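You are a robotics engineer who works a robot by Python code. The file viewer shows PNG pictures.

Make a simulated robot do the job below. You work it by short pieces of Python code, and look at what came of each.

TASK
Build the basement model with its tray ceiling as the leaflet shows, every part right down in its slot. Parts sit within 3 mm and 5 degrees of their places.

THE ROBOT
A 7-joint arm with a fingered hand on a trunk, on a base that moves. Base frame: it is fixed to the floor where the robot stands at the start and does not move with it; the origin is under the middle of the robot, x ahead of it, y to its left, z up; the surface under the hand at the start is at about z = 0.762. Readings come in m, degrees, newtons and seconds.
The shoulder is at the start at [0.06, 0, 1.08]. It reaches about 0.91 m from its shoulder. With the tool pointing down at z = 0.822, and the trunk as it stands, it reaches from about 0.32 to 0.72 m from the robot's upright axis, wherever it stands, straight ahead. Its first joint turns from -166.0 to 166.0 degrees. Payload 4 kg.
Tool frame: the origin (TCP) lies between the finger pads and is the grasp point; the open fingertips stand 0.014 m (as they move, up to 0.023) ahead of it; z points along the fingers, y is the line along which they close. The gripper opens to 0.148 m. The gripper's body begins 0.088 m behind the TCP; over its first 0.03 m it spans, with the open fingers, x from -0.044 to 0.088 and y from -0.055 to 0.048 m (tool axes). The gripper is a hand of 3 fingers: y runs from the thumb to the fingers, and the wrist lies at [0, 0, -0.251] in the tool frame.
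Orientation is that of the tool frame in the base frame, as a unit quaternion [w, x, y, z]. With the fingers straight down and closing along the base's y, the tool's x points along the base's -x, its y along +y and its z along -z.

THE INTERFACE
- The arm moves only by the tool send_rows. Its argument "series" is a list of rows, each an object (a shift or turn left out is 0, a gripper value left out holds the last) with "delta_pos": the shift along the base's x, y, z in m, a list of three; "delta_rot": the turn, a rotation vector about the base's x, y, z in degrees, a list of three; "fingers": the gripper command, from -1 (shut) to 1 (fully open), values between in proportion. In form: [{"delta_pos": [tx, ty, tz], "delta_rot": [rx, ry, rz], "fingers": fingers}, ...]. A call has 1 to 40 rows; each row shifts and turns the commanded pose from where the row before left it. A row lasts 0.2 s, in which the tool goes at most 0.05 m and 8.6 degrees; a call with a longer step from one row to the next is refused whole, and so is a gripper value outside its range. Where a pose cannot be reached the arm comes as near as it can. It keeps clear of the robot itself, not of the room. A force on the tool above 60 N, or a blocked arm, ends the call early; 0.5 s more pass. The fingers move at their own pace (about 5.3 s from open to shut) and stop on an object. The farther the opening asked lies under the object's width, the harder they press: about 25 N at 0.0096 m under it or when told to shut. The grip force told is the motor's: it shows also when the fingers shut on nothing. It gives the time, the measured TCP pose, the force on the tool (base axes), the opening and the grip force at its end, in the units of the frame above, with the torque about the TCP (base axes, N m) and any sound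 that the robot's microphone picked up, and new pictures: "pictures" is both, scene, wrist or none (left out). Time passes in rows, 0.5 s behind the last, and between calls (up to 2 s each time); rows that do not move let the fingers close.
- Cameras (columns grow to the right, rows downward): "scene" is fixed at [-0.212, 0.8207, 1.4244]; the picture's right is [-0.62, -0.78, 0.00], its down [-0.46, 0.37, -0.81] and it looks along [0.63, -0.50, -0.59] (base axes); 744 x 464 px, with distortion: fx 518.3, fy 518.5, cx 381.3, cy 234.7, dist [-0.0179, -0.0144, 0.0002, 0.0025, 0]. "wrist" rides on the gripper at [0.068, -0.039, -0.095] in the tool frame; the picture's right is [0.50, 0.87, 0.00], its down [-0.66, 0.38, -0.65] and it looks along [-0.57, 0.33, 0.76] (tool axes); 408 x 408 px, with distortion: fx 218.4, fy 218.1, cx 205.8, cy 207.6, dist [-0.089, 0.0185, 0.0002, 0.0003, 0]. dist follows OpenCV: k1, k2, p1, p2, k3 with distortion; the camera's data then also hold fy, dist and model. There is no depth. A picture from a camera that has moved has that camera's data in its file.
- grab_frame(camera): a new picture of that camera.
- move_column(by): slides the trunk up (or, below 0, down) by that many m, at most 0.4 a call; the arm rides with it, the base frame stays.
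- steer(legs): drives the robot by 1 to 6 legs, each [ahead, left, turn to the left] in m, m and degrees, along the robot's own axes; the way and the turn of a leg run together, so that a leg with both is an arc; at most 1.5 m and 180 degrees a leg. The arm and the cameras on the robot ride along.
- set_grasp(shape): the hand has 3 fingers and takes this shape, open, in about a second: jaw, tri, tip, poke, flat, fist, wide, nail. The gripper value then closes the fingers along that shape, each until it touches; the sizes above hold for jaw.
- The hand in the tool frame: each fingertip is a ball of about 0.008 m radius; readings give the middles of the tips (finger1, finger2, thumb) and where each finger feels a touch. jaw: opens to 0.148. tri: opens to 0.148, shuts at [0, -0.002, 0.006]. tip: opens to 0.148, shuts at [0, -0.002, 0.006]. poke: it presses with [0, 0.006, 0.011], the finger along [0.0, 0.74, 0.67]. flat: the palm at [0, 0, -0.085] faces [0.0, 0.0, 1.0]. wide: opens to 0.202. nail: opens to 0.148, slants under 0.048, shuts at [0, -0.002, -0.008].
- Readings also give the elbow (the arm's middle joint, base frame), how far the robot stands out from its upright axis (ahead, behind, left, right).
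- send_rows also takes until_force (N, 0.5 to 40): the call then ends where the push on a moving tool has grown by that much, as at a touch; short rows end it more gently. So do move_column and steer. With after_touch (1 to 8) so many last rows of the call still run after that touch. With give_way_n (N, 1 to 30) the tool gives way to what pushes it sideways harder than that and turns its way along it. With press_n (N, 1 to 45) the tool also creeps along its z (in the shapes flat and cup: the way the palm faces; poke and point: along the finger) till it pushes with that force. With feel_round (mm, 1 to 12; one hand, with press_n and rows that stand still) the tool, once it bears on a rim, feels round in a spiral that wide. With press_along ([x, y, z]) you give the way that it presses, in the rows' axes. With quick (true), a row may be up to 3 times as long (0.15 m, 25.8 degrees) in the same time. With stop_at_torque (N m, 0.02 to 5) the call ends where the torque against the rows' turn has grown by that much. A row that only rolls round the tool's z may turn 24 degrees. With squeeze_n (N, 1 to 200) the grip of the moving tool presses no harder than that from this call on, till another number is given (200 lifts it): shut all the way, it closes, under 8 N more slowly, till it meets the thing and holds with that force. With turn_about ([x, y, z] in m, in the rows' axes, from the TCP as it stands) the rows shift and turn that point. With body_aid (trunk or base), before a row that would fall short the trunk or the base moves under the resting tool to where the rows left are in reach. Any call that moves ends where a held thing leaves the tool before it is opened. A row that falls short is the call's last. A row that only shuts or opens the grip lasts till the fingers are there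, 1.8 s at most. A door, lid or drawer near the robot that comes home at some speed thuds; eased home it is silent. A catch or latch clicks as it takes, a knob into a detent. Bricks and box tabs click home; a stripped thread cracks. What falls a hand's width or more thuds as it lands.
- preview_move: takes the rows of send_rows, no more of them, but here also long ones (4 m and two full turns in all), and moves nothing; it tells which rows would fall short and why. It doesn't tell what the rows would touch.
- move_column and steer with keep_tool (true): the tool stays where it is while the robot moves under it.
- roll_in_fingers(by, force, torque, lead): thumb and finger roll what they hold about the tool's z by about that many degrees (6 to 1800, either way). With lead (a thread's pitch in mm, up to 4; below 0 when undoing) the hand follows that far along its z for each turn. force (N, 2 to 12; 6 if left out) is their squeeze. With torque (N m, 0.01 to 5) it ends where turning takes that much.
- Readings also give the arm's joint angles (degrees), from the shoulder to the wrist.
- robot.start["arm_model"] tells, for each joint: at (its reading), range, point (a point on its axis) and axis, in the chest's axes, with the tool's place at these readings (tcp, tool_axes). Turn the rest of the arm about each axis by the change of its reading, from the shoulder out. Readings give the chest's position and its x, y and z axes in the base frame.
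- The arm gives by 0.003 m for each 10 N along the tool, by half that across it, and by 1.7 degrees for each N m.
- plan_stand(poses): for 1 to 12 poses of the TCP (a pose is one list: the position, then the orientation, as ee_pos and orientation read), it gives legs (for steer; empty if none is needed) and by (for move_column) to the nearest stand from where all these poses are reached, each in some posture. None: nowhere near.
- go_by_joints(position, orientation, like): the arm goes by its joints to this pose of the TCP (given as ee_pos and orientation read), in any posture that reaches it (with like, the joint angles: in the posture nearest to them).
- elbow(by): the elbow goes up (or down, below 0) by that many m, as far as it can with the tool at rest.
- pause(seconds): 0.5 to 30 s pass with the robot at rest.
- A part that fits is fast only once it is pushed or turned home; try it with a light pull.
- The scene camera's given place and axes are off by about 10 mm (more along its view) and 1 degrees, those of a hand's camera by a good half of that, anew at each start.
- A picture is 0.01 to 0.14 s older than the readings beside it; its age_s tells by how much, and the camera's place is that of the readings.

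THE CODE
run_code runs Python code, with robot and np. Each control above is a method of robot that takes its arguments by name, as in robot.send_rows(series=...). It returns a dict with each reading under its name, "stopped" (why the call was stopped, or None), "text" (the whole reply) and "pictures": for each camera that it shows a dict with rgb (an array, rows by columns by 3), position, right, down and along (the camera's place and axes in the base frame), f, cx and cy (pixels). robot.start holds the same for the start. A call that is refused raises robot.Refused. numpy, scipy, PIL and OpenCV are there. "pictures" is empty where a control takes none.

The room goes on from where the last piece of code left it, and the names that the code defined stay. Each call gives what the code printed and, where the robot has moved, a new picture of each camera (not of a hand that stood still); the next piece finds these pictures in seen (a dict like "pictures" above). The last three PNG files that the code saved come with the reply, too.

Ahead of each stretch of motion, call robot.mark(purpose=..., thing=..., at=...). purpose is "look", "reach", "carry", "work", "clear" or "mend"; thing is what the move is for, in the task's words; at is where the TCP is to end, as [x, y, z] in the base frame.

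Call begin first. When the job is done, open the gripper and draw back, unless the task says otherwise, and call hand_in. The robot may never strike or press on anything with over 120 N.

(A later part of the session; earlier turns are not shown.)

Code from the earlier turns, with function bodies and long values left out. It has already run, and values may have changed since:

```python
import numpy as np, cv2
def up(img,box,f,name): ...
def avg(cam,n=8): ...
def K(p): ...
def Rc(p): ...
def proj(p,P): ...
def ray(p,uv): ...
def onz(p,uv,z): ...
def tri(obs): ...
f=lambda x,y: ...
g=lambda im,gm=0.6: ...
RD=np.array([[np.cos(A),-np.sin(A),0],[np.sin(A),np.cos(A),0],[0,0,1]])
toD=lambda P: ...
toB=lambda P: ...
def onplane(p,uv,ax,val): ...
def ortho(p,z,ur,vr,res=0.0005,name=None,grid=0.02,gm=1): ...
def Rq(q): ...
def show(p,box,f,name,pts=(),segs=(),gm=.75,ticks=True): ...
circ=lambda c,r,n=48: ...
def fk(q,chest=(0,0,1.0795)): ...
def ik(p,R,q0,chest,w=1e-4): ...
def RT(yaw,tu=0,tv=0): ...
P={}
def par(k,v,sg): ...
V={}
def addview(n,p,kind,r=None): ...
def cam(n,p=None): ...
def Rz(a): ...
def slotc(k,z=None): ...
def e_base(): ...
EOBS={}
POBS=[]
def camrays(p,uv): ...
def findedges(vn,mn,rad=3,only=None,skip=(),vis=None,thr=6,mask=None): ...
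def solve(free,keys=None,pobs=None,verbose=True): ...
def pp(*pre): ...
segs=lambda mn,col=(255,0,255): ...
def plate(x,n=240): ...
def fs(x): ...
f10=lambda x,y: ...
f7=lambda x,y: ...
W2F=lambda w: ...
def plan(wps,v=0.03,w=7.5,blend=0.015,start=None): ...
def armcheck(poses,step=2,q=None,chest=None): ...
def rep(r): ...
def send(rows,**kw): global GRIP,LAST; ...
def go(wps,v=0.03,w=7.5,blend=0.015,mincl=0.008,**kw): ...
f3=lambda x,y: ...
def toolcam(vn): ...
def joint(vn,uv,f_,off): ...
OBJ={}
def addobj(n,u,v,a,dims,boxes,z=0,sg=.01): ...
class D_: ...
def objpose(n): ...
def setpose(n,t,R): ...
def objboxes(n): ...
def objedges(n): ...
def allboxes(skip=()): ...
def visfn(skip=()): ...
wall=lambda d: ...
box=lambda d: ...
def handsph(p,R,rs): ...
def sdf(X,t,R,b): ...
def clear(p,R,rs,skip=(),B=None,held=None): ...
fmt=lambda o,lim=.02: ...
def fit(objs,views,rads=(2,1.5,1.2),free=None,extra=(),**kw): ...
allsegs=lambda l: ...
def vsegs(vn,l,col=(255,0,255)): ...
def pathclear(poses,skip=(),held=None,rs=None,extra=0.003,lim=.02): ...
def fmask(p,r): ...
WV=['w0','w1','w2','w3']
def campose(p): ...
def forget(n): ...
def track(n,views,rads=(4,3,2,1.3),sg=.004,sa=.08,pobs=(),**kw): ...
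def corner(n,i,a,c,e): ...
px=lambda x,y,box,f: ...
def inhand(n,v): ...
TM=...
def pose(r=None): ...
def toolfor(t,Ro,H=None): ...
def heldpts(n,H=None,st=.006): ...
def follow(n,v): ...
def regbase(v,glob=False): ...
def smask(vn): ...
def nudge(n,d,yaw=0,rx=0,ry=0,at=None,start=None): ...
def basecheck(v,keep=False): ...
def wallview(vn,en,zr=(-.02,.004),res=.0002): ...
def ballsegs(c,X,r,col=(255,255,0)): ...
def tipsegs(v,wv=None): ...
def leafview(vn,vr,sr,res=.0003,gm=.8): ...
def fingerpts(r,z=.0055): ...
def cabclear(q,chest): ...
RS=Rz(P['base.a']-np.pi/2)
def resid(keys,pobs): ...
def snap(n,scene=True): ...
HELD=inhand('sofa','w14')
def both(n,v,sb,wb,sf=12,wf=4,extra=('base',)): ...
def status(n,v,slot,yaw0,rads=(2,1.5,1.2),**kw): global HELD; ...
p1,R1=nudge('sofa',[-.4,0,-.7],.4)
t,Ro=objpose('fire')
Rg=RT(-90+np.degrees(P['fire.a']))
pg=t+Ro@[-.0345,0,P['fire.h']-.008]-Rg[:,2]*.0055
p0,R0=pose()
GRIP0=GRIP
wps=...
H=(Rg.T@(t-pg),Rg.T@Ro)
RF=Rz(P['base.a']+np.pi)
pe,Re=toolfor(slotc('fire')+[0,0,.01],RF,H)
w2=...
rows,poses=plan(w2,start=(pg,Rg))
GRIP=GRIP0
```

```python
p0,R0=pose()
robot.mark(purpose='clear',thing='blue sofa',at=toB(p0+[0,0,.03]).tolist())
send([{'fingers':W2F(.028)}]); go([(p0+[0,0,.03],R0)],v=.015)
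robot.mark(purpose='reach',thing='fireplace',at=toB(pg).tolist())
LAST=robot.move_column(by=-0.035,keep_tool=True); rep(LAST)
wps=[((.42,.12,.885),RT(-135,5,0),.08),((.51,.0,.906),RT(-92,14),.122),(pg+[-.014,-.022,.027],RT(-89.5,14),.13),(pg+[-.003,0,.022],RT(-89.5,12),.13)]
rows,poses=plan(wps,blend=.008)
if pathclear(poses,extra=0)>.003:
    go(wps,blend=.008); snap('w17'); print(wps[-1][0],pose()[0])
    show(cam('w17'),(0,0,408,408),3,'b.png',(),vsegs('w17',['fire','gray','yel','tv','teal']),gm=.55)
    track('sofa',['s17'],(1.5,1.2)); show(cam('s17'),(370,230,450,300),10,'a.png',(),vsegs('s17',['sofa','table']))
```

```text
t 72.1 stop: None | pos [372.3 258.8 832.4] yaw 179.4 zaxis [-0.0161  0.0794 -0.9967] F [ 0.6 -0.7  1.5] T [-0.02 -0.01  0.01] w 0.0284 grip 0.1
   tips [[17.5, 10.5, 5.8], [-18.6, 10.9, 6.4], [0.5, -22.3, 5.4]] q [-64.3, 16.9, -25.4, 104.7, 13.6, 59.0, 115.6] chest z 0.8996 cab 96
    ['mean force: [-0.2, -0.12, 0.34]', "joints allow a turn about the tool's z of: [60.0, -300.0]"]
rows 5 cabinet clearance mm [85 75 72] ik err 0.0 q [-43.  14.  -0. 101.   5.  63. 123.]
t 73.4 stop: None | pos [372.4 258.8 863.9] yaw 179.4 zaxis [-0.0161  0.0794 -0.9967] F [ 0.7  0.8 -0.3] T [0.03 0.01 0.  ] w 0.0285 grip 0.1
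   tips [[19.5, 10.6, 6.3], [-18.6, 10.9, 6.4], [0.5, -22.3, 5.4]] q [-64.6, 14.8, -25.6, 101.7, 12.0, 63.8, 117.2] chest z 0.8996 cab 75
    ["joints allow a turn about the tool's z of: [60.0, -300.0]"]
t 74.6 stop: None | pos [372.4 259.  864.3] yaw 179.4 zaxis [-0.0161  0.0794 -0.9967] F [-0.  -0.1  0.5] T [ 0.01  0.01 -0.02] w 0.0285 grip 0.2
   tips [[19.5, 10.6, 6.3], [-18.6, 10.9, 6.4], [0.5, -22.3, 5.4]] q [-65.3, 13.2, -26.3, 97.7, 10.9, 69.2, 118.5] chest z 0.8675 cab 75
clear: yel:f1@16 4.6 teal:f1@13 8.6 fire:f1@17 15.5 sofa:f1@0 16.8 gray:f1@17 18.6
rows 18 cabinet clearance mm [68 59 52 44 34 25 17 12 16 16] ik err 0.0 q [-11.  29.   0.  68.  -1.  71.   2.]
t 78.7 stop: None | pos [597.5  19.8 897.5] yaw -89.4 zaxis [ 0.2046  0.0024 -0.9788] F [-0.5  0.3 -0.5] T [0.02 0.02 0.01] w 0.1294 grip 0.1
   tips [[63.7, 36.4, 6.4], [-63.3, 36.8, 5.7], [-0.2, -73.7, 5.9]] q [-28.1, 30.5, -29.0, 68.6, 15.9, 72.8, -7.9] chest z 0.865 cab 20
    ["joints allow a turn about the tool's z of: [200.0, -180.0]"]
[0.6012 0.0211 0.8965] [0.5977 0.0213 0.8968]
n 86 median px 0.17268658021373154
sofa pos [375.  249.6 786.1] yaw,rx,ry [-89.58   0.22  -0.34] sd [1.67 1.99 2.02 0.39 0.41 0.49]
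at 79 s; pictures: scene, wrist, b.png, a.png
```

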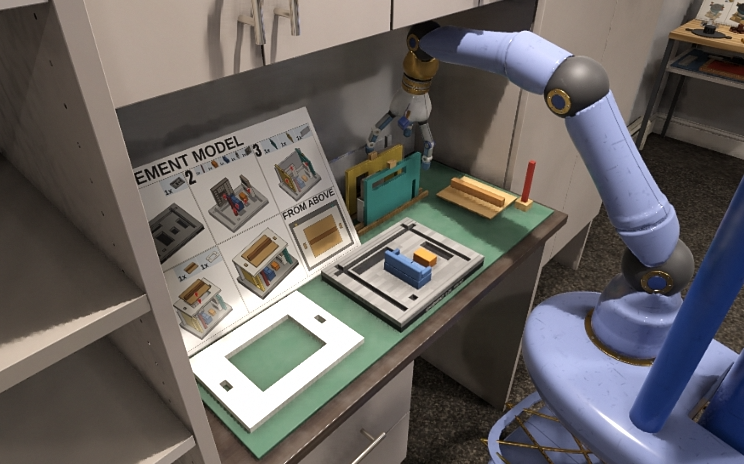

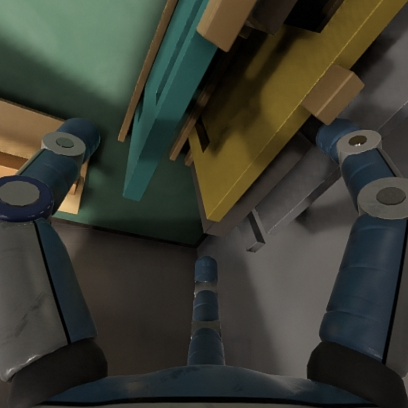

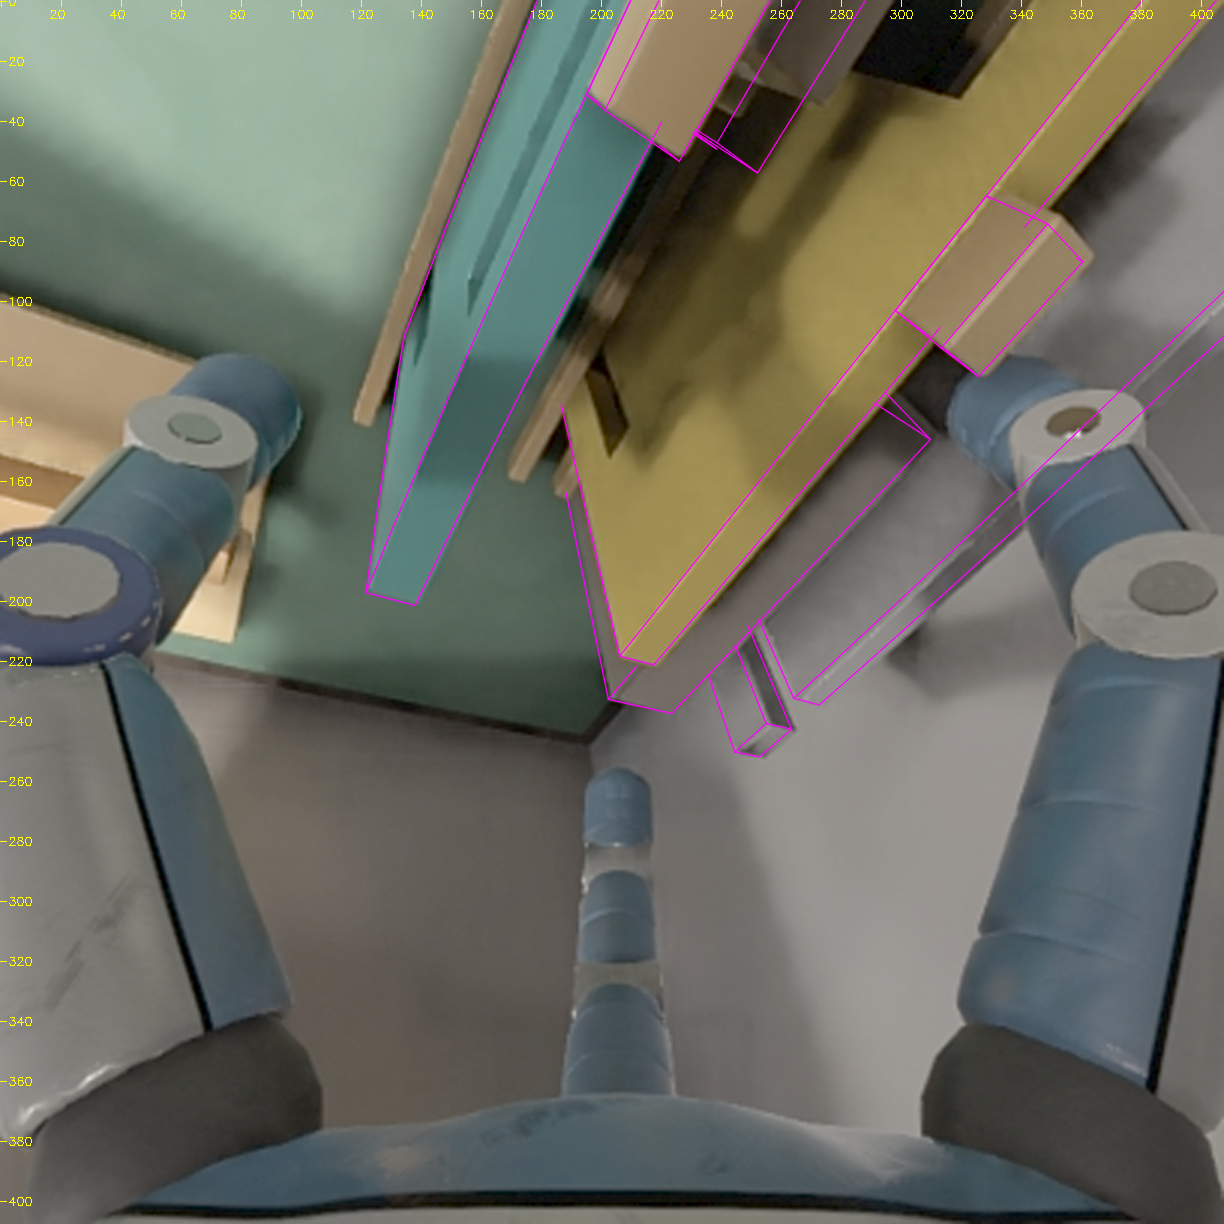

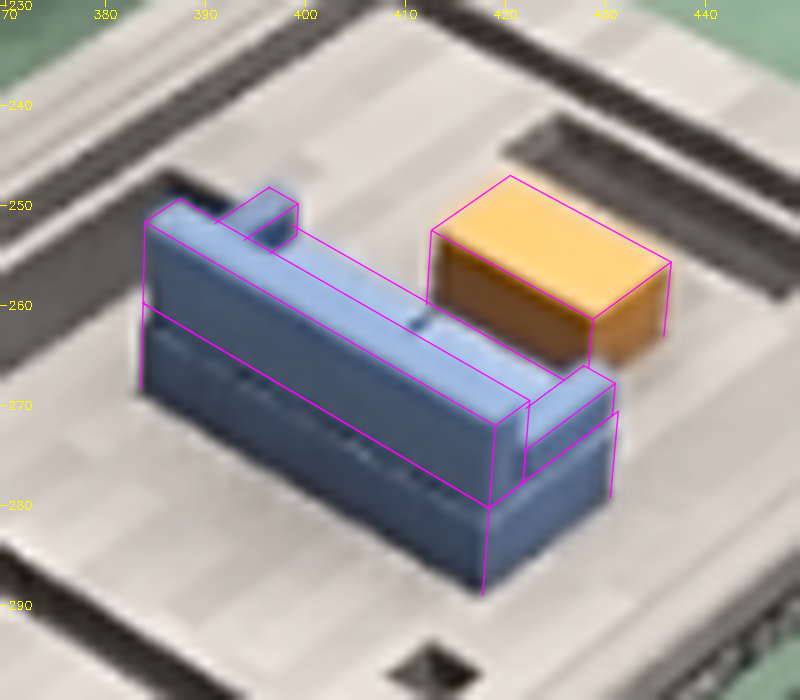

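```python
setpose('sofa',slotc('sofa')-[0,0,.01],RS)
ws_=[v for v in V if v[0]=='w']; Am=[];bm=[]
for v in ws_:
    R=campose(V[v]['p'])[1]; r_=V[v]['r']; d=toD(V[v]['p']['position'])-pose(r_)[0]; Am.append(np.c_[R,np.eye(3)]); bm.append(d)
    print(v,np.round((d-R@[.068,-.039,-.095])*1000,1),np.round((toD(fk(r_['joint angles'],r_['chest position'])[0])-pose(r_)[0])*1000,1),end=' | ')
x=np.linalg.lstsq(np.vstack(Am+[np.array([[0,0,0,0,0,1]])]),np.concatenate(bm+[[0]]),rcond=None)[0]; print('\n',x)
fit(['teal','yel','gray','fire'],['s0','w2','w3','w12','w17'],(3,2,1.2),extra=['w17']); pp('fire','w17'); pp('teal','yel','gray')
show(cam('w17'),(190,0,340,70),8,'a.png',gm=.45);
```

```text
w0 [1.7 1.2 0.1] [-0.7 -1.2 -0.9] | w1 [1.1 0.7 0.1] [-1.8 -0.8 -0.1] | w2 [ 2.3  1.8 -1.1] [-0.6  0.8 -0.5] | w3 [1.7 1.1 0.6] [ 0.6 -0.7  1.2] | w4 [0.8 1.3 1.8] [-0.3  0.6  1.4] | w5 [0.9 1.3 1.7] [-0.3  0.5  2.1] | w6 [ 0.5 -0.1  1. ] [-0.5 -1.   1.2] | w7 [ 1.5  0.8 -0.1] [-0.   0.1  0.6] | w8 [1.8 1.2 1.3] [ 0.3 -0.7  1. ] | w9 [0.9 1.8 1.5] [-0.  -0.   0.2] | w10 [ 0.3  1.6 -1.5] [-1.5  0.5 -1.1] | w11 [-0.3  0.8  0.2] [-1.9  0.2  0.5] | w12 [ 1.7  1.2 -0.2] [-0.4  0.4 -0. ] | w13 [1.5 0.6 1.7] [ 0.8  0.1 -0.1] | w14 [0.  0.7 1.4] [0.5 0.5 0.9] | w15 [1.4 0.3 2. ] [0.6 0.4 0.4] | w16 [-0.3 -0.4  1.1] [1.1 0.1 0.3] | w17 [ 1.4 -0.4 -0.3] [-0.4 -3.3 -0.8] | 
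 [ 0.0675 -0.0386 -0.0954  0.0009  0.0006  0.0002]
n 966 median px 0.15827785076030543
fire.u 638.8±0.1; fire.v 21.9±0.1; fire.a 7.5±3.2; fire.z 0.0±0.0; fire.rx 0.0±0.0; fire.ry 0.0±0.0; fire.x 21.6±0.2; fire.y 100.1±0.2; fire.h 103.5±0.1; w17.tx -0.5±0.2; w17.rx 0.2±1.1; w17.ty -0.1±0.2; w17.ry -2.6±1.0; w17.tz 0.8±0.2; w17.rz -0.6±1.1
teal.u 559.4±0.1; teal.v 87.5±0.2; teal.a 11.6±1.6; teal.z 0.0±0.0; teal.rx 0.0±0.0; teal.ry 0.0±0.0; teal.t 9.5±0.1; teal.l 175.7±0.4; teal.h 117.7±0.1; teal.ty 7.1±0.3; teal.tl 19.7±0.4; teal.th 13.5±0.2; yel.u 614.4±0.1; yel.v 88.0±0.1; yel.a 11.0±1.4; yel.z 0.0±0.0; yel.rx 0.0±0.0; yel.ry 0.0±0.0; yel.t 9.4±0.1; yel.l 174.5±0.3; yel.h 117.5±0.1; yel.ty 7.4±0.2; yel.tl 19.7±0.2; yel.th 13.5±0.2; gray.u 668.6±0.2; gray.v 90.1±0.2; gray.a 17.7±1.8; gray.z 0.0±0.0; gray.rx 0.0±0.0; gray.ry 0.0±0.0; gray.t 10.2±0.2; gray.l 227.0±0.5; gray.h 117.1±0.1; gray.n 93.6±0.2; gray.nw 11.3±0.3; gray.nh 59.1±3.0
at 79 s; pictures: a.png
```

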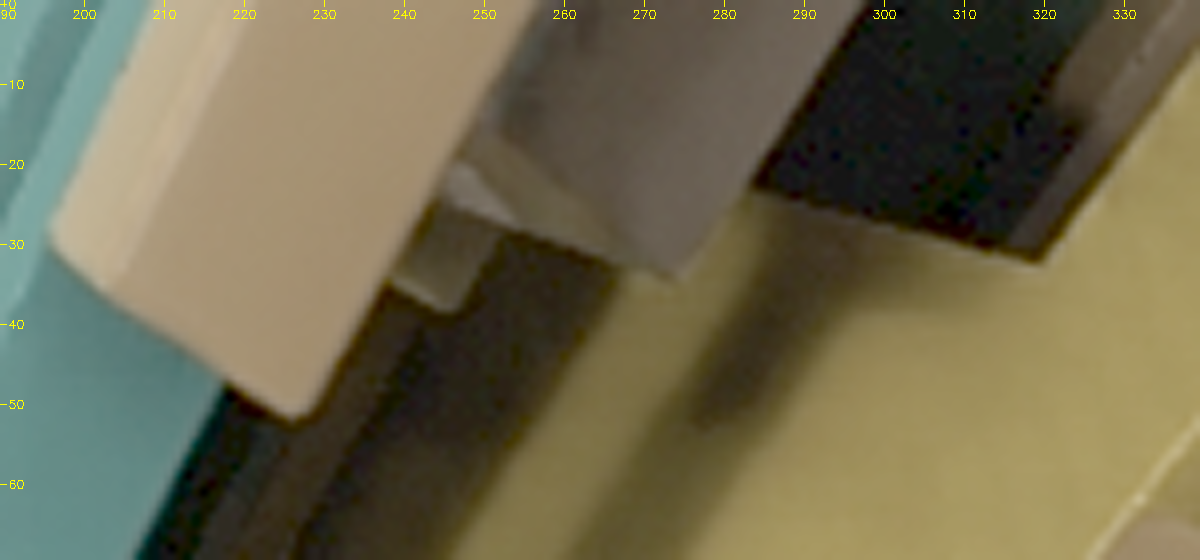

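```python
TMold=TM.copy(); TM=np.array([.0677,-.0388,-.0952])
newP=[]
for v,fn,uv,sg in POBS:
    R=campose(V['w'+v[1:]]['p'])[1]; X=fn()+R@(TMold-TM); newP.append((v,(lambda X=X:X),uv,sg))
POBS[:]=newP
def pose(r=None):
    if r is not None: return toD(r['ee_pos']),RD.T@Rq(r['orientation'])
    p,R=campose(robot.grab_frame(camera='wrist')['pictures']['wrist'])
    return (p+toD(LAST['ee_pos'])+[.0008,.0006,.0004])/2,R
def vpose(v):
    p,R=campose(V[v]['p']); return (p+toD(V[v]['r']['ee_pos'])+[.0008,.0006,.0004])/2,R
def inhand(n,v):
    p,R=vpose(v); t,Ro=objpose(n); H=(R.T@(t-p),R.T@Ro); print('in hand',np.round(H[0]*1000,1)); return H
def follow(n,v):
    p,R=vpose(v); setpose(n,p+R@HELD[0],R@HELD[1])
WV+=['w12','w17']
solve(['S','W','base','mat']+[n for n in OBJ if any(k[1]==n for k in EOBS)]+WV); pp('W','mat','base.u','base.v','base.a','base.z','fire')
t,Ro=objpose('fire'); Rg=RT(-90+np.degrees(P['fire.a'])); pg=t+Ro@[-.0335,0,P['fire.h']-.009]-Rg[:,2]*.0055
rows,poses=plan([(pg,Rg)],v=.008,w=3)
if pathclear(poses,rs=.073)>.002:
    go([(pg,Rg)],v=.008,w=3,until_force=4); print(pg,pose()[0])
    snap('w18'); show(cam('w18'),(0,0,408,408),3,'b.png',(),vsegs('w18',['fire','gray','yel','teal']),gm=.55)
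```

```text
n 3344 median px 0.11855702072766743
W.rx 3.0±0.8; W.tx -0.3±0.2; W.ry -1.1±0.9; W.ty 1.4±0.3; W.rz -4.8±1.0; W.tz -1.7±0.4; mat.z 773.8±0.7; base.u 401.0±0.2; base.v 228.7±0.2; base.a 11.2±1.1; base.z 794.9±0.4; fire.u 639.3±0.4; fire.v 22.6±0.3; fire.a 8.1±3.5; fire.z 0.0±0.0; fire.rx 0.0±0.0; fire.ry 0.0±0.0; fire.x 21.6±0.2; fire.y 100.0±0.2; fire.h 102.9±0.5
clear: fire:f1@4 3.6 yel:f1@0 4.4 gray:f1@5 11.9 teal:th@5 12.7
rows 6 cabinet clearance mm [22 35 47 47] ik err 0.0 q [-11.  42.  -0.  48.  -0.  89.   2.]
t 80.3 stop: None | pos [605.7  21.3 872.3] yaw -89.6 zaxis [ 0.0028 -0.0002 -1.    ] F [-0.5 -0.2  0.7] T [-0.03  0.02 -0.01] w 0.1288 grip 0.0
   tips [[63.7, 36.4, 6.4], [-63.3, 36.8, 5.7], [-0.2, -73.7, 5.9]] q [-22.2, 43.4, -26.8, 49.6, 18.0, 89.9, -6.2] chest z 0.865 cab 50
    ["joints allow a turn about the tool's z of: [190.0, -180.0]"]
[0.6058 0.0223 0.8733] [0.607  0.022  0.8724]
at 80 s; pictures: scene, wrist, b.png
```

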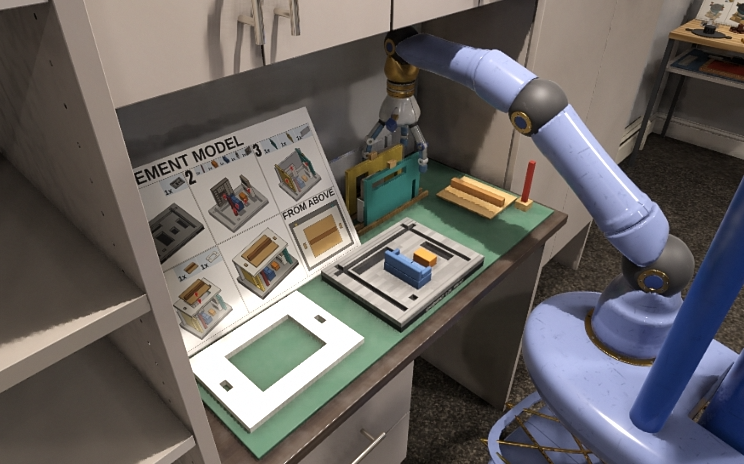

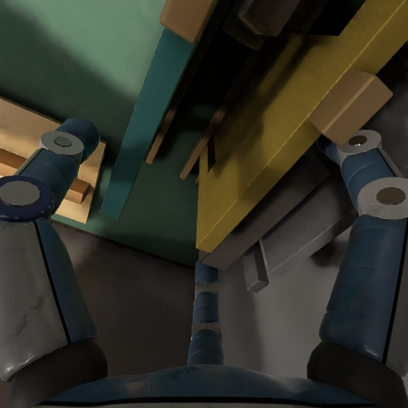

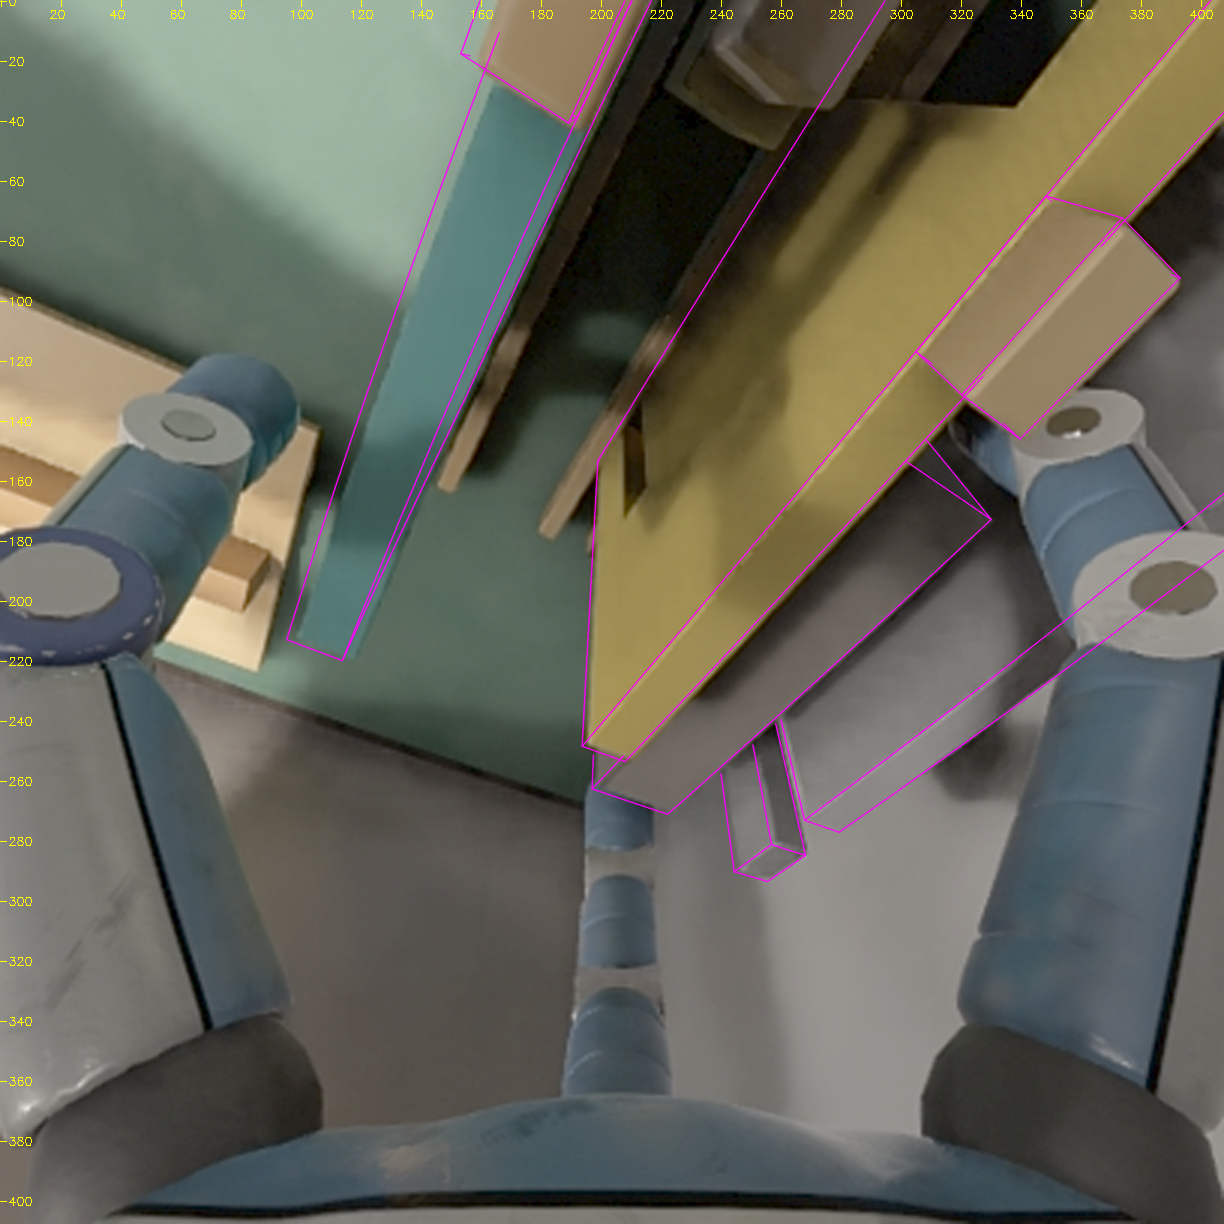

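```python
send([{'fingers':W2F(.120)},{'fingers':W2F(.114)},{'fingers':W2F(.108)},{},{},{}],squeeze_n=15)
snap('w19'); show(cam('w19'),(0,0,408,408),3,'b.png',(),vsegs('w19',['fire','gray','yel','teal']),gm=.55); pp('teal')
```

```text
t 83.0 stop: None | pos [605.8  21.3 871.9] yaw -89.6 zaxis [ 0.0028 -0.0002 -1.    ] F [ 0.4  0.2 -0.2] T [-0.02  0.05  0.  ] w 0.1115 grip 0.0
   tips [[55.8, 34.2, 5.8], [-57.1, 33.7, 4.4], [0.4, -62.9, 6.5]] q [-22.2, 43.4, -26.7, 49.7, 18.1, 89.9, -6.3] chest z 0.865 cab 50
    ['mean force: [0.17, -0.09, -0.36]', 'touch: [[0.0497, 0.0332, 0.0048], [-0.0507, 0.0338, 0.0057], -]', "joints allow a turn about the tool's z of: [190.0, -180.0]"]
teal.u 560.0±0.3; teal.v 87.7±0.3; teal.a 10.8±1.6; teal.z 0.0±0.0; teal.rx 0.0±0.0; teal.ry 0.0±0.0; teal.t 9.4±0.1; teal.l 174.9±0.2; teal.h 117.1±0.6; teal.ty 7.2±0.2; teal.tl 19.3±0.3; teal.th 13.5±0.2
at 83 s; pictures: scene, wrist, b.png
```

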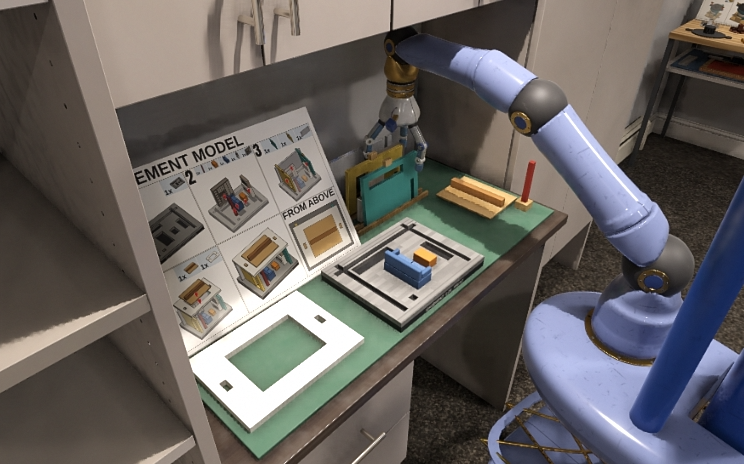

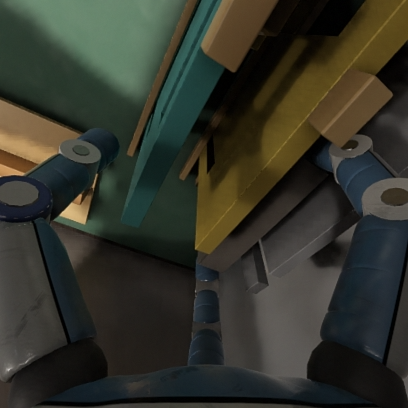

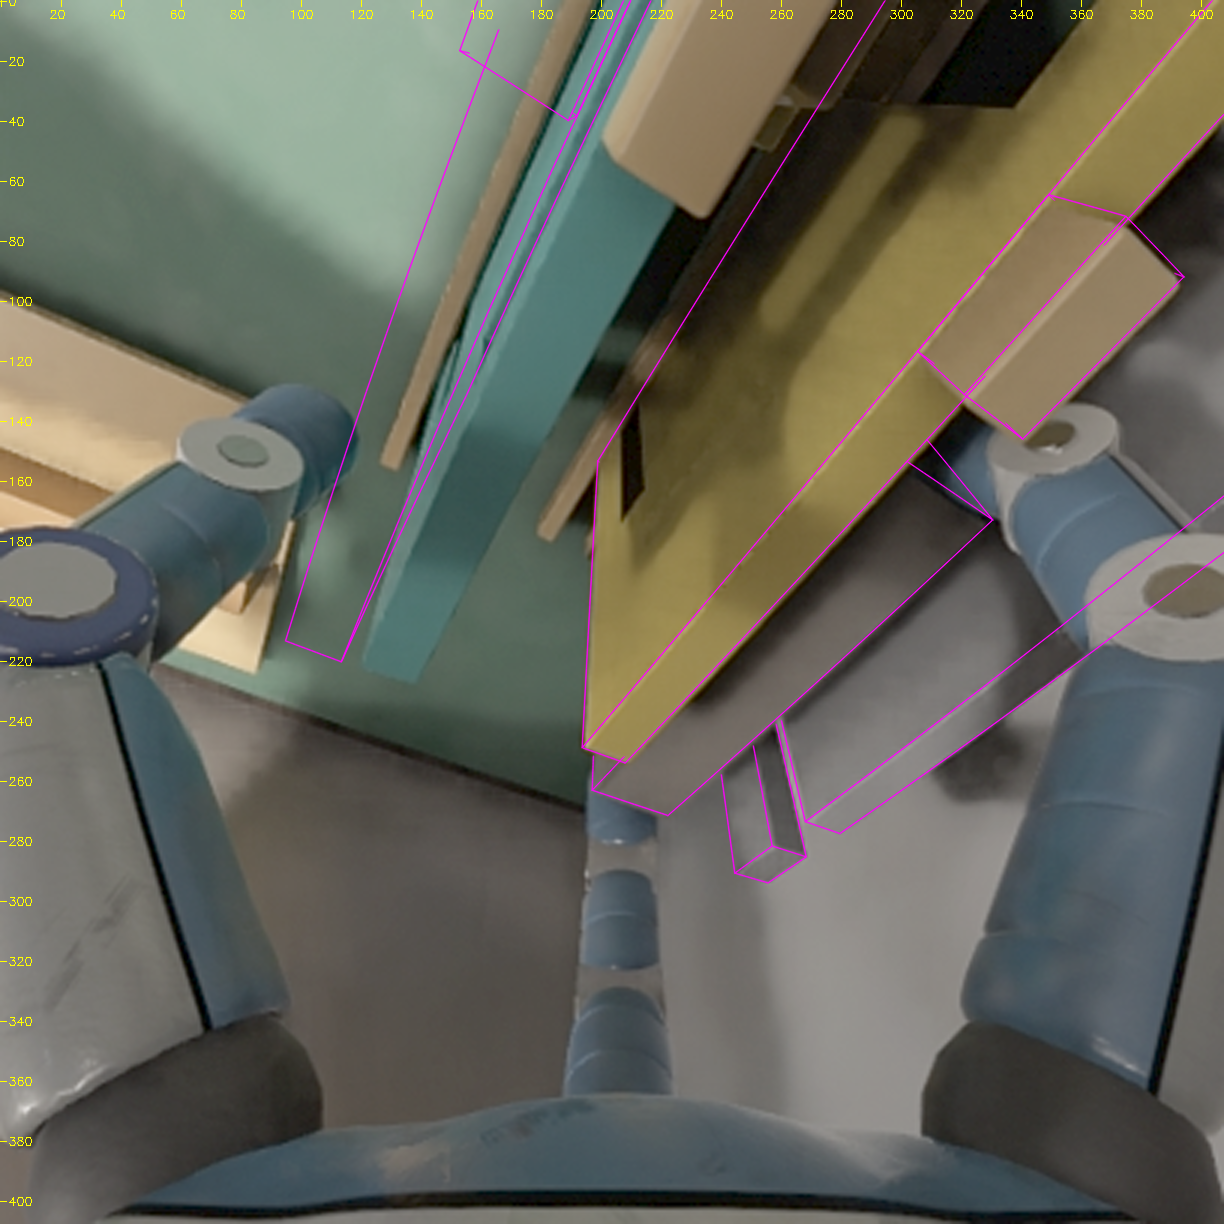

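```python
forget('teal'); P['teal.ry']=np.radians(6); P['teal.z']=.0005
track('teal',['w19','s19'],(3,2,1.2),sg=.002)
forget('fire'); HELD=inhand('fire','w19')
p0,R0=pose(); RF=Rz(P['base.a']+np.pi); pe,Re=toolfor(slotc('fire')+[0,0,.01],RF)
robot.mark(purpose='carry',thing='fireplace',at=toB(pe-[0,0,.02]).tolist())
wps=[(p0+[0,0,.017],R0),(p0+[0.0003,-.035,.019],R0)]
rows,poses=plan(wps,v=.012,blend=.004); pathclear(poses,skip=('fire',),held=heldpts('fire'),rs=[.0655,.0655,.063])
go(wps,v=.012,blend=.004); snap('w20'); follow('fire','w20'); track('fire',['w20','s20'],(3,2,1.2)); HELD=inhand('fire','w20')
both(['fire','teal','yel'],'20',(335,110,450,230),(0,0,408,408),7,2,extra=())
```

```text
n 172 median px 0.1235769437523756
teal pos [560.4  87.6 774. ] yaw,rx,ry [0.86 0.24 5.84] sd [0.17 0.31 0.2  0.09 0.15 0.08]
in hand [ 0.4 31.8 98.3]
clear: room:held@0 1.0 rails:held@1 2.4 yel:held@1 8.1 gray:f1@0 12.9 teal:th@0 13.0
rows 7 cabinet clearance mm [41 35 34 34] ik err 0.0 q [-7. 43. -0. 44. -0. 93. -1.]
t 85.2 stop: None | pos [606.6 -13.9 891.3] yaw -89.7 zaxis [ 0.0043  0.0011 -1.    ] F [ 0.5  0.4 -0.4] T [-0.01  0.03  0.03] w 0.1096 grip 0.1
   tips [[54.4, 30.6, 6.0], [-55.2, 31.5, 4.3], [0.4, -62.9, 6.5]] q [-17.6, 44.0, -26.4, 44.9, 18.1, 93.8, -9.1] chest z 0.865 cab 34
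    ['touch: [[0.0499, 0.0312, 0.0057], [-0.0505, 0.0306, 0.005], -]', "joints allow a turn about the tool's z of: [190.0, -170.0]"]
n 57 median px 0.17273674428440733
fire pos [641.5 -12.6 793. ] yaw,rx,ry [ 0.02  0.7  -1.33] sd [0.38 0.6  0.51 0.31 0.4  0.21]
in hand [ 0.6 33.1 98.5]
at 85 s; pictures: scene, wrist, a.png
```

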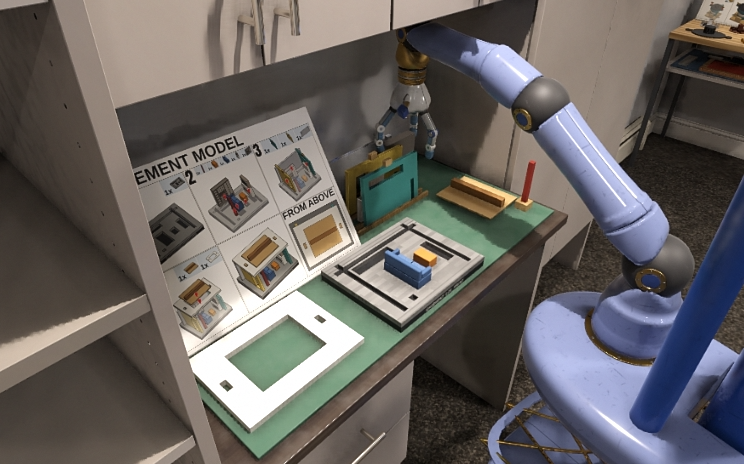

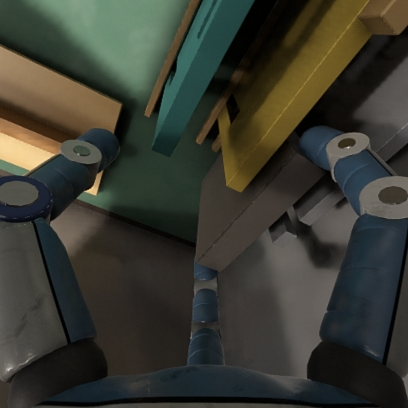

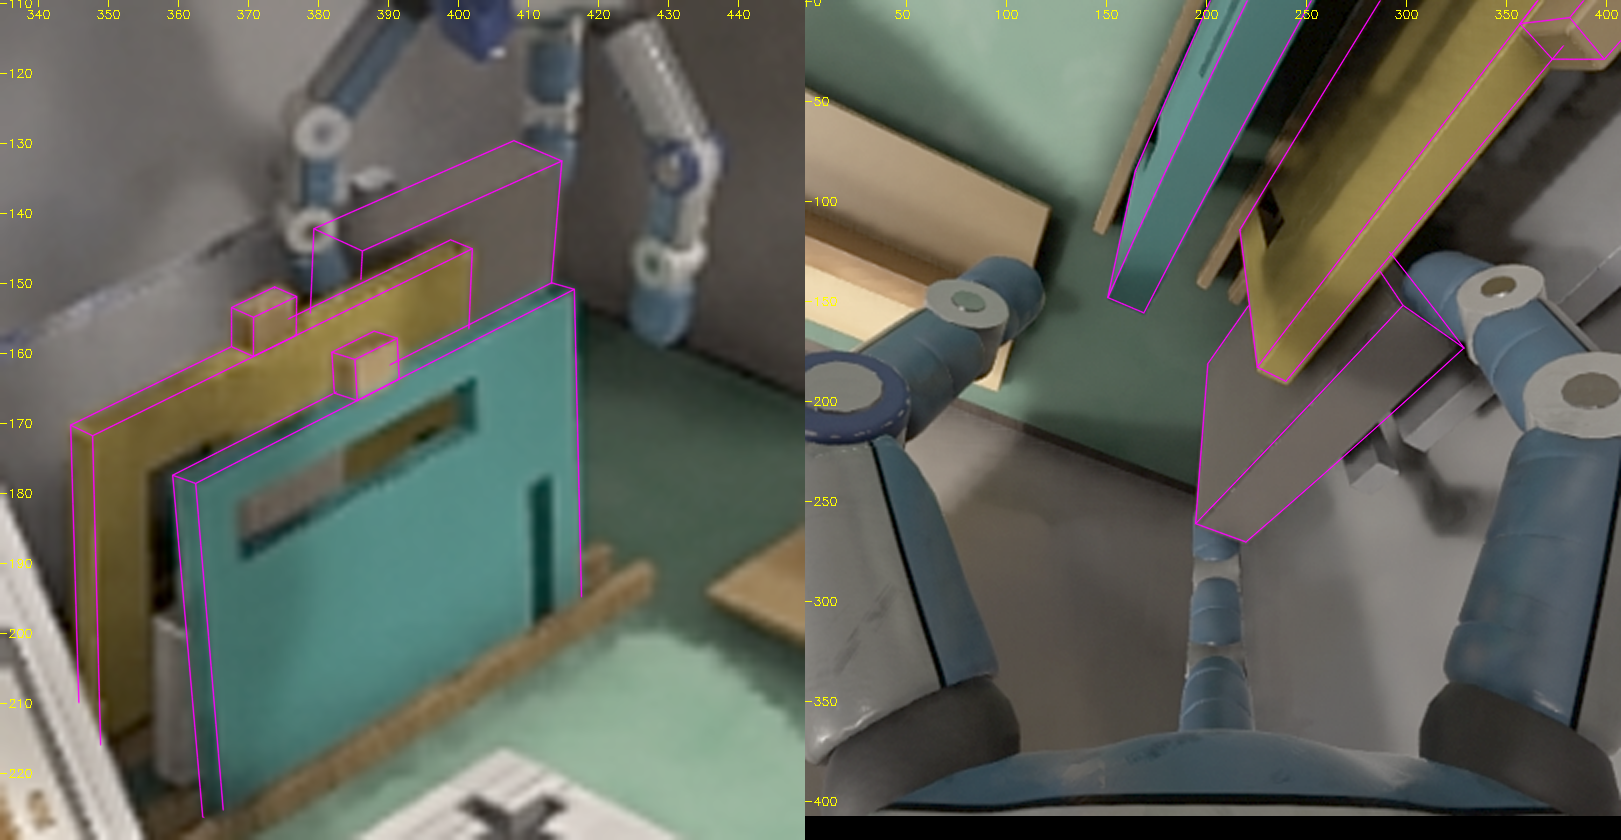

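```python
p0,R0=pose(); pe,Re=toolfor(slotc('fire')+[0,0,.009],RF)
wps=[((.604,-.088,.893),R0,.104),((.555,-.088,.910),RT(-87,4)),((.50,-.06,.914),RT(-70,6)),((.45,-.0,.914),RT(-20,4)),((.45,.07,.909),RT(55,1)),((.47,.16,.906),Re),(pe,Re)]
rows,poses=plan(wps,v=.025,blend=.01); print(pe,Re[:,2])
if pathclear(poses,skip=('fire',),held=heldpts('fire'),rs=[.063,.063,.061])>.004:
    go(wps,v=.025,blend=.01,mincl=.004); print(pe)
    status('fire','21','fire',180,rads=(4,3,2,1.2)); both(['fire'],'21',(320,165,440,295),(0,0,408,408),7,2)
```

```text
[0.4809 0.2632 0.903 ] [ 0.0185  0.0112 -0.9998]
clear: yel:held@2 5.9 rails:held@0 8.7 plate:held@35 9.0 teal:held@7 10.1 room:body@14 11.5 sofa:held@31 12.7 gray:held@0 13.0
rows 36 cabinet clearance mm [33 30  7  2  4  6  8 10 10 10 10 11 11 11 11 12 14 16 16] ik err 0.0 q [ -39.   29.    0.   66.   -0.   84. -150.]
Traceback (most recent call last):
  File "code46", line 6, in <module>
    go(wps,v=.025,blend=.01,mincl=.004); print(pe)
    ~~^^^^^^^^^^^^^^^^^^^^^^^^^^^^^^^^^
  File "code12", line 67, in go
    assert cl>mincl,'cabinet'
           ^^^^^^^^
AssertionError: cabinet
at 85 s; pictures: scene, wrist
```

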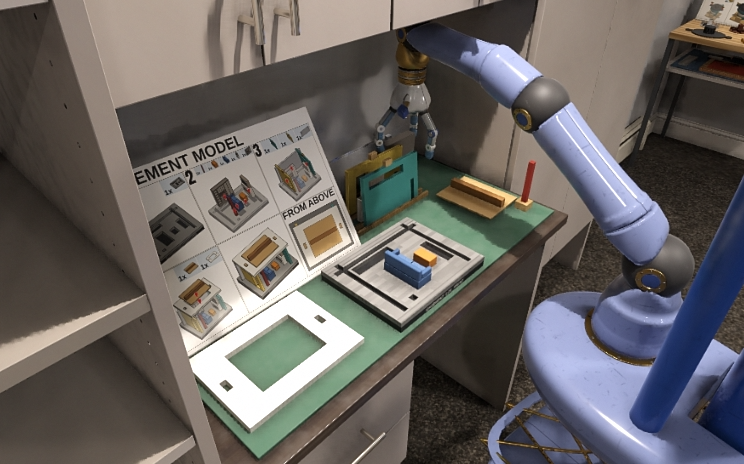

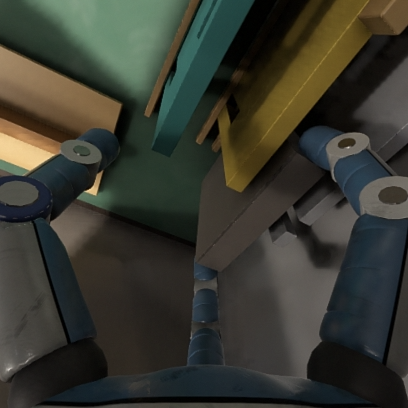

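```python
wps=[((.606,-.096,.893),R0,.104),((.565,-.096,.897),RT(-87,12)),((.505,-.075,.902),RT(-72,17)),((.445,-.01,.906),RT(-20,12)),((.44,.065,.908),RT(55,4)),((.468,.16,.906),Re),(pe,Re)]
rows,poses=plan(wps,v=.025,blend=.01); print(pe,Re[:,2])
if pathclear(poses,skip=('fire',),held=heldpts('fire'),rs=[.063,.063,.061])>.004:
    go(wps,v=.025,blend=.01,mincl=.008); print(pe)
    status('fire','21','fire',180,rads=(4,3,2,1.2)); both(['fire'],'21',(320,165,440,295),(0,0,408,408),7,2)
```

```text
[0.4809 0.2632 0.903 ] [ 0.0185  0.0112 -0.9998]
clear: yel:held@2 7.0 rails:held@0 8.8 plate:held@35 9.0 teal:held@8 11.0 sofa:held@31 11.1 gray:held@0 12.9 room:body@26 17.7
rows 36 cabinet clearance mm [33 32 16 26 31 31 32 33 30 26 22 20 17 14 12 12 14 16 16] ik err 0.0 q [ -39.   29.    0.   66.   -0.   84. -150.]
t 92.9 stop: None | pos [479.1 261.4 902.8] yaw 90.5 zaxis [ 0.022   0.0113 -0.9997] F [-0.1  0.4 -1.6] T [-0.02 -0.04  0.  ] w 0.1073 grip 0.0
   tips [[55.1, 31.2, 5.1], [-54.8, 30.6, 6.2], [0.1, -60.5, 5.6]] q [-40.9, 27.9, -3.4, 67.0, 1.5, 83.6, -150.9] chest z 0.8652 cab 16
    ['touch: [[0.0502, 0.0311, 0.0063], [-0.0504, 0.0306, 0.0059], -]', "joints allow a turn about the tool's z of: [350.0, -20.0]"]
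[0.4809 0.2632 0.903 ]
w21.tx 0.0±0.2; w21.rx -0.1±0.9; w21.ty -0.4±0.3; w21.ry -0.2±0.9; w21.tz 0.2±0.1; w21.rz -0.2±0.8
n 122 median px 0.2545452805059579
fire pos [453.9 263.7 804.7] yaw,rx,ry [-178.92   -0.31    2.02] sd [0.19 0.18 0.18 0.16 0.16 0.14]
in hand [-0.5 28.  98.1]
   ERR mm [4.34 0.66 9.82] yaw 0.44 tool [479.9 262.4 903.3]
at 93 s; pictures: scene, wrist, a.png
```

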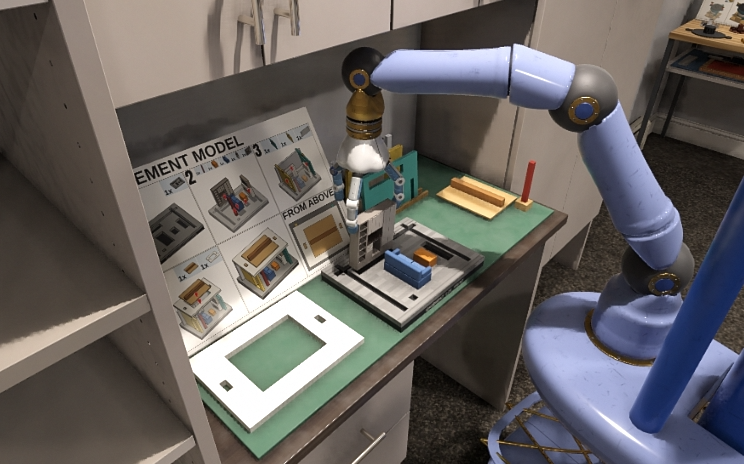

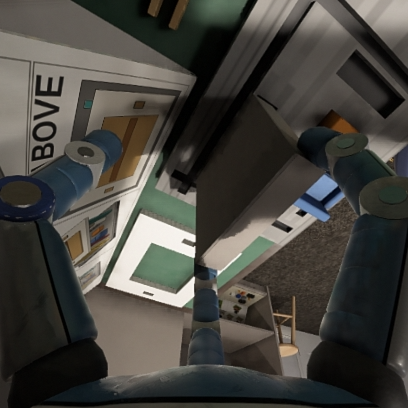

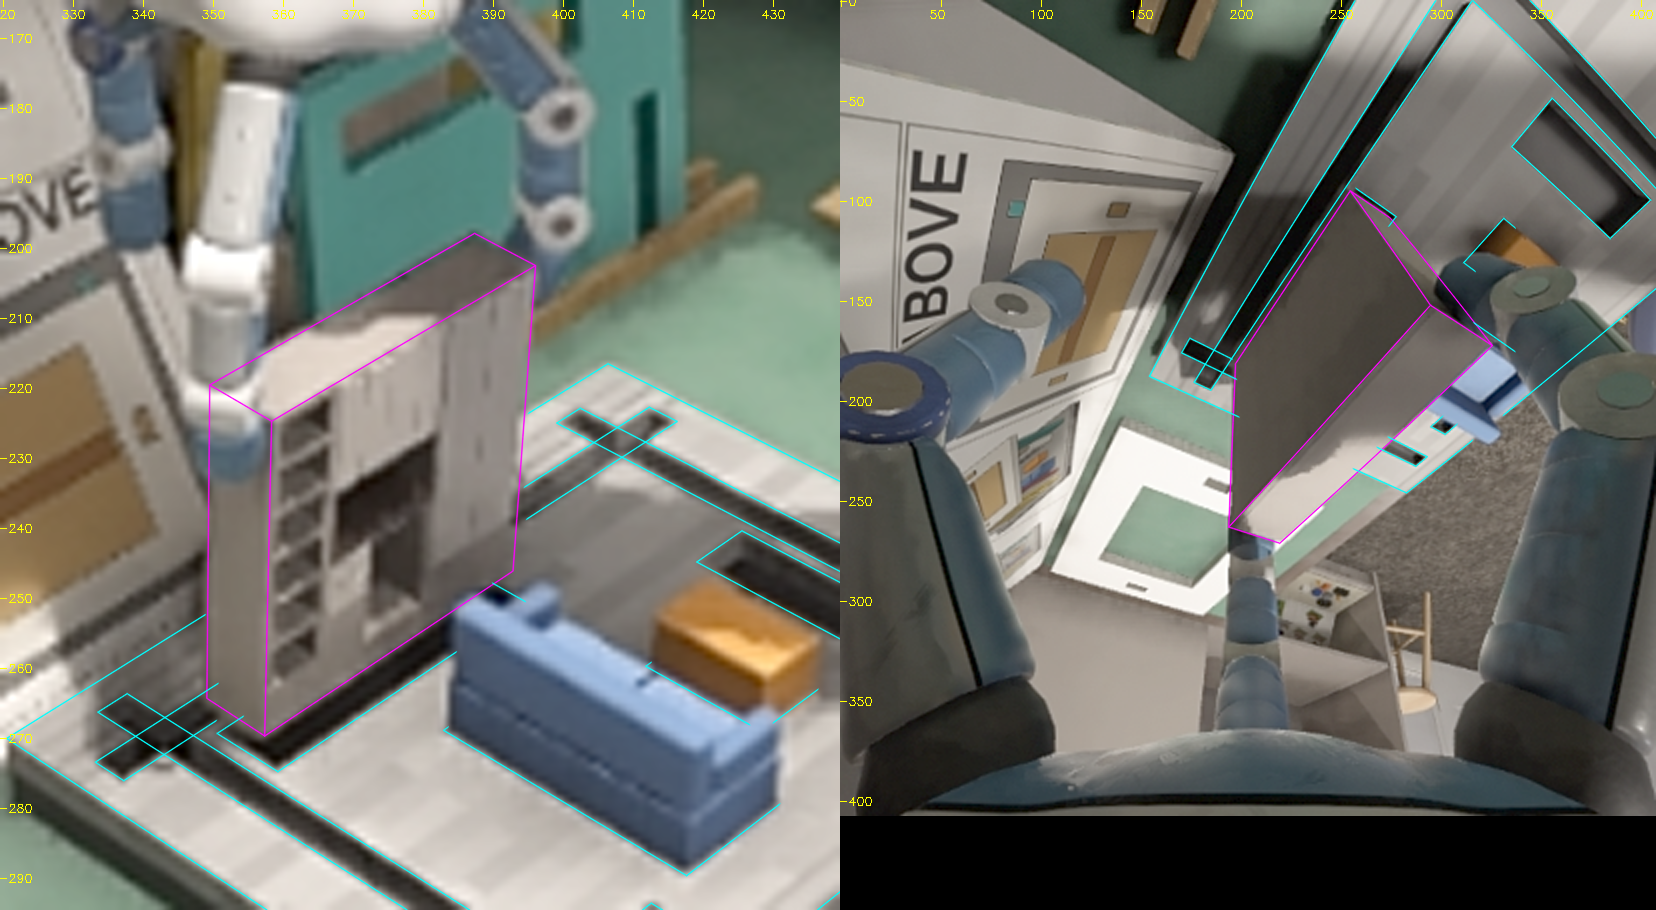

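```python
pe,Re=toolfor(slotc('fire')+[0,0,.002],RF); print(pe,Re[:,2])
go([(pe+[0,0,.003],Re),(pe,Re)],v=.004,w=1,blend=.002,until_force=3)
status('fire','22','fire',180,rads=(3,2,1.2)); both(['fire'],'22',(335,190,415,285),(170,60,340,290),9,4); pp('base.fire')
```

```text
[0.479  0.2621 0.8945] [-0.0148  0.0054 -0.9999]
rows 5 cabinet clearance mm [18 22 23] ik err 0.0 q [ -38.   30.   -0.   65.    1.   85. -150.]
t 94.4 stop: None | pos [476.9 262.3 895.1] yaw 90.6 zaxis [-0.0124  0.0051 -0.9999] F [-0.8  0.2 -0.2] T [-0.07  0.03 -0.01] w 0.1074 grip 0.1
   tips [[54.4, 30.3, 5.7], [-54.8, 30.6, 6.2], [0.1, -60.5, 5.6]] q [-40.4, 29.4, -3.1, 66.2, 2.1, 84.9, -151.1] chest z 0.8652 cab 23
    ['touch: [[0.0496, 0.031, 0.0059], [-0.0498, 0.0318, 0.0059], -]', "joints allow a turn about the tool's z of: [350.0, -20.0]"]
w22.tx -0.3±0.2; w22.rx -0.6±1.0; w22.ty -0.2±0.3; w22.ry 0.7±0.9; w22.tz -0.5±0.1; w22.rz -2.1±0.8
n 108 median px 0.28258984736656734
fire pos [448.9 263.7 797.6] yaw,rx,ry [-179.23   -0.15    0.19] sd [0.37 0.2  0.2  0.18 0.2  0.23]
in hand [-0.4 27.6 97.8]
   ERR mm [-0.66  0.65  2.78] yaw 0.13 tool [477.8 263.1 895. ]
base.fire.u 48.9±0.1; base.fire.v 33.8±0.1; base.fire.du 22.9±0.1; base.fire.dv 100.9±0.2
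at 94 s; pictures: scene, wrist, a.png
```

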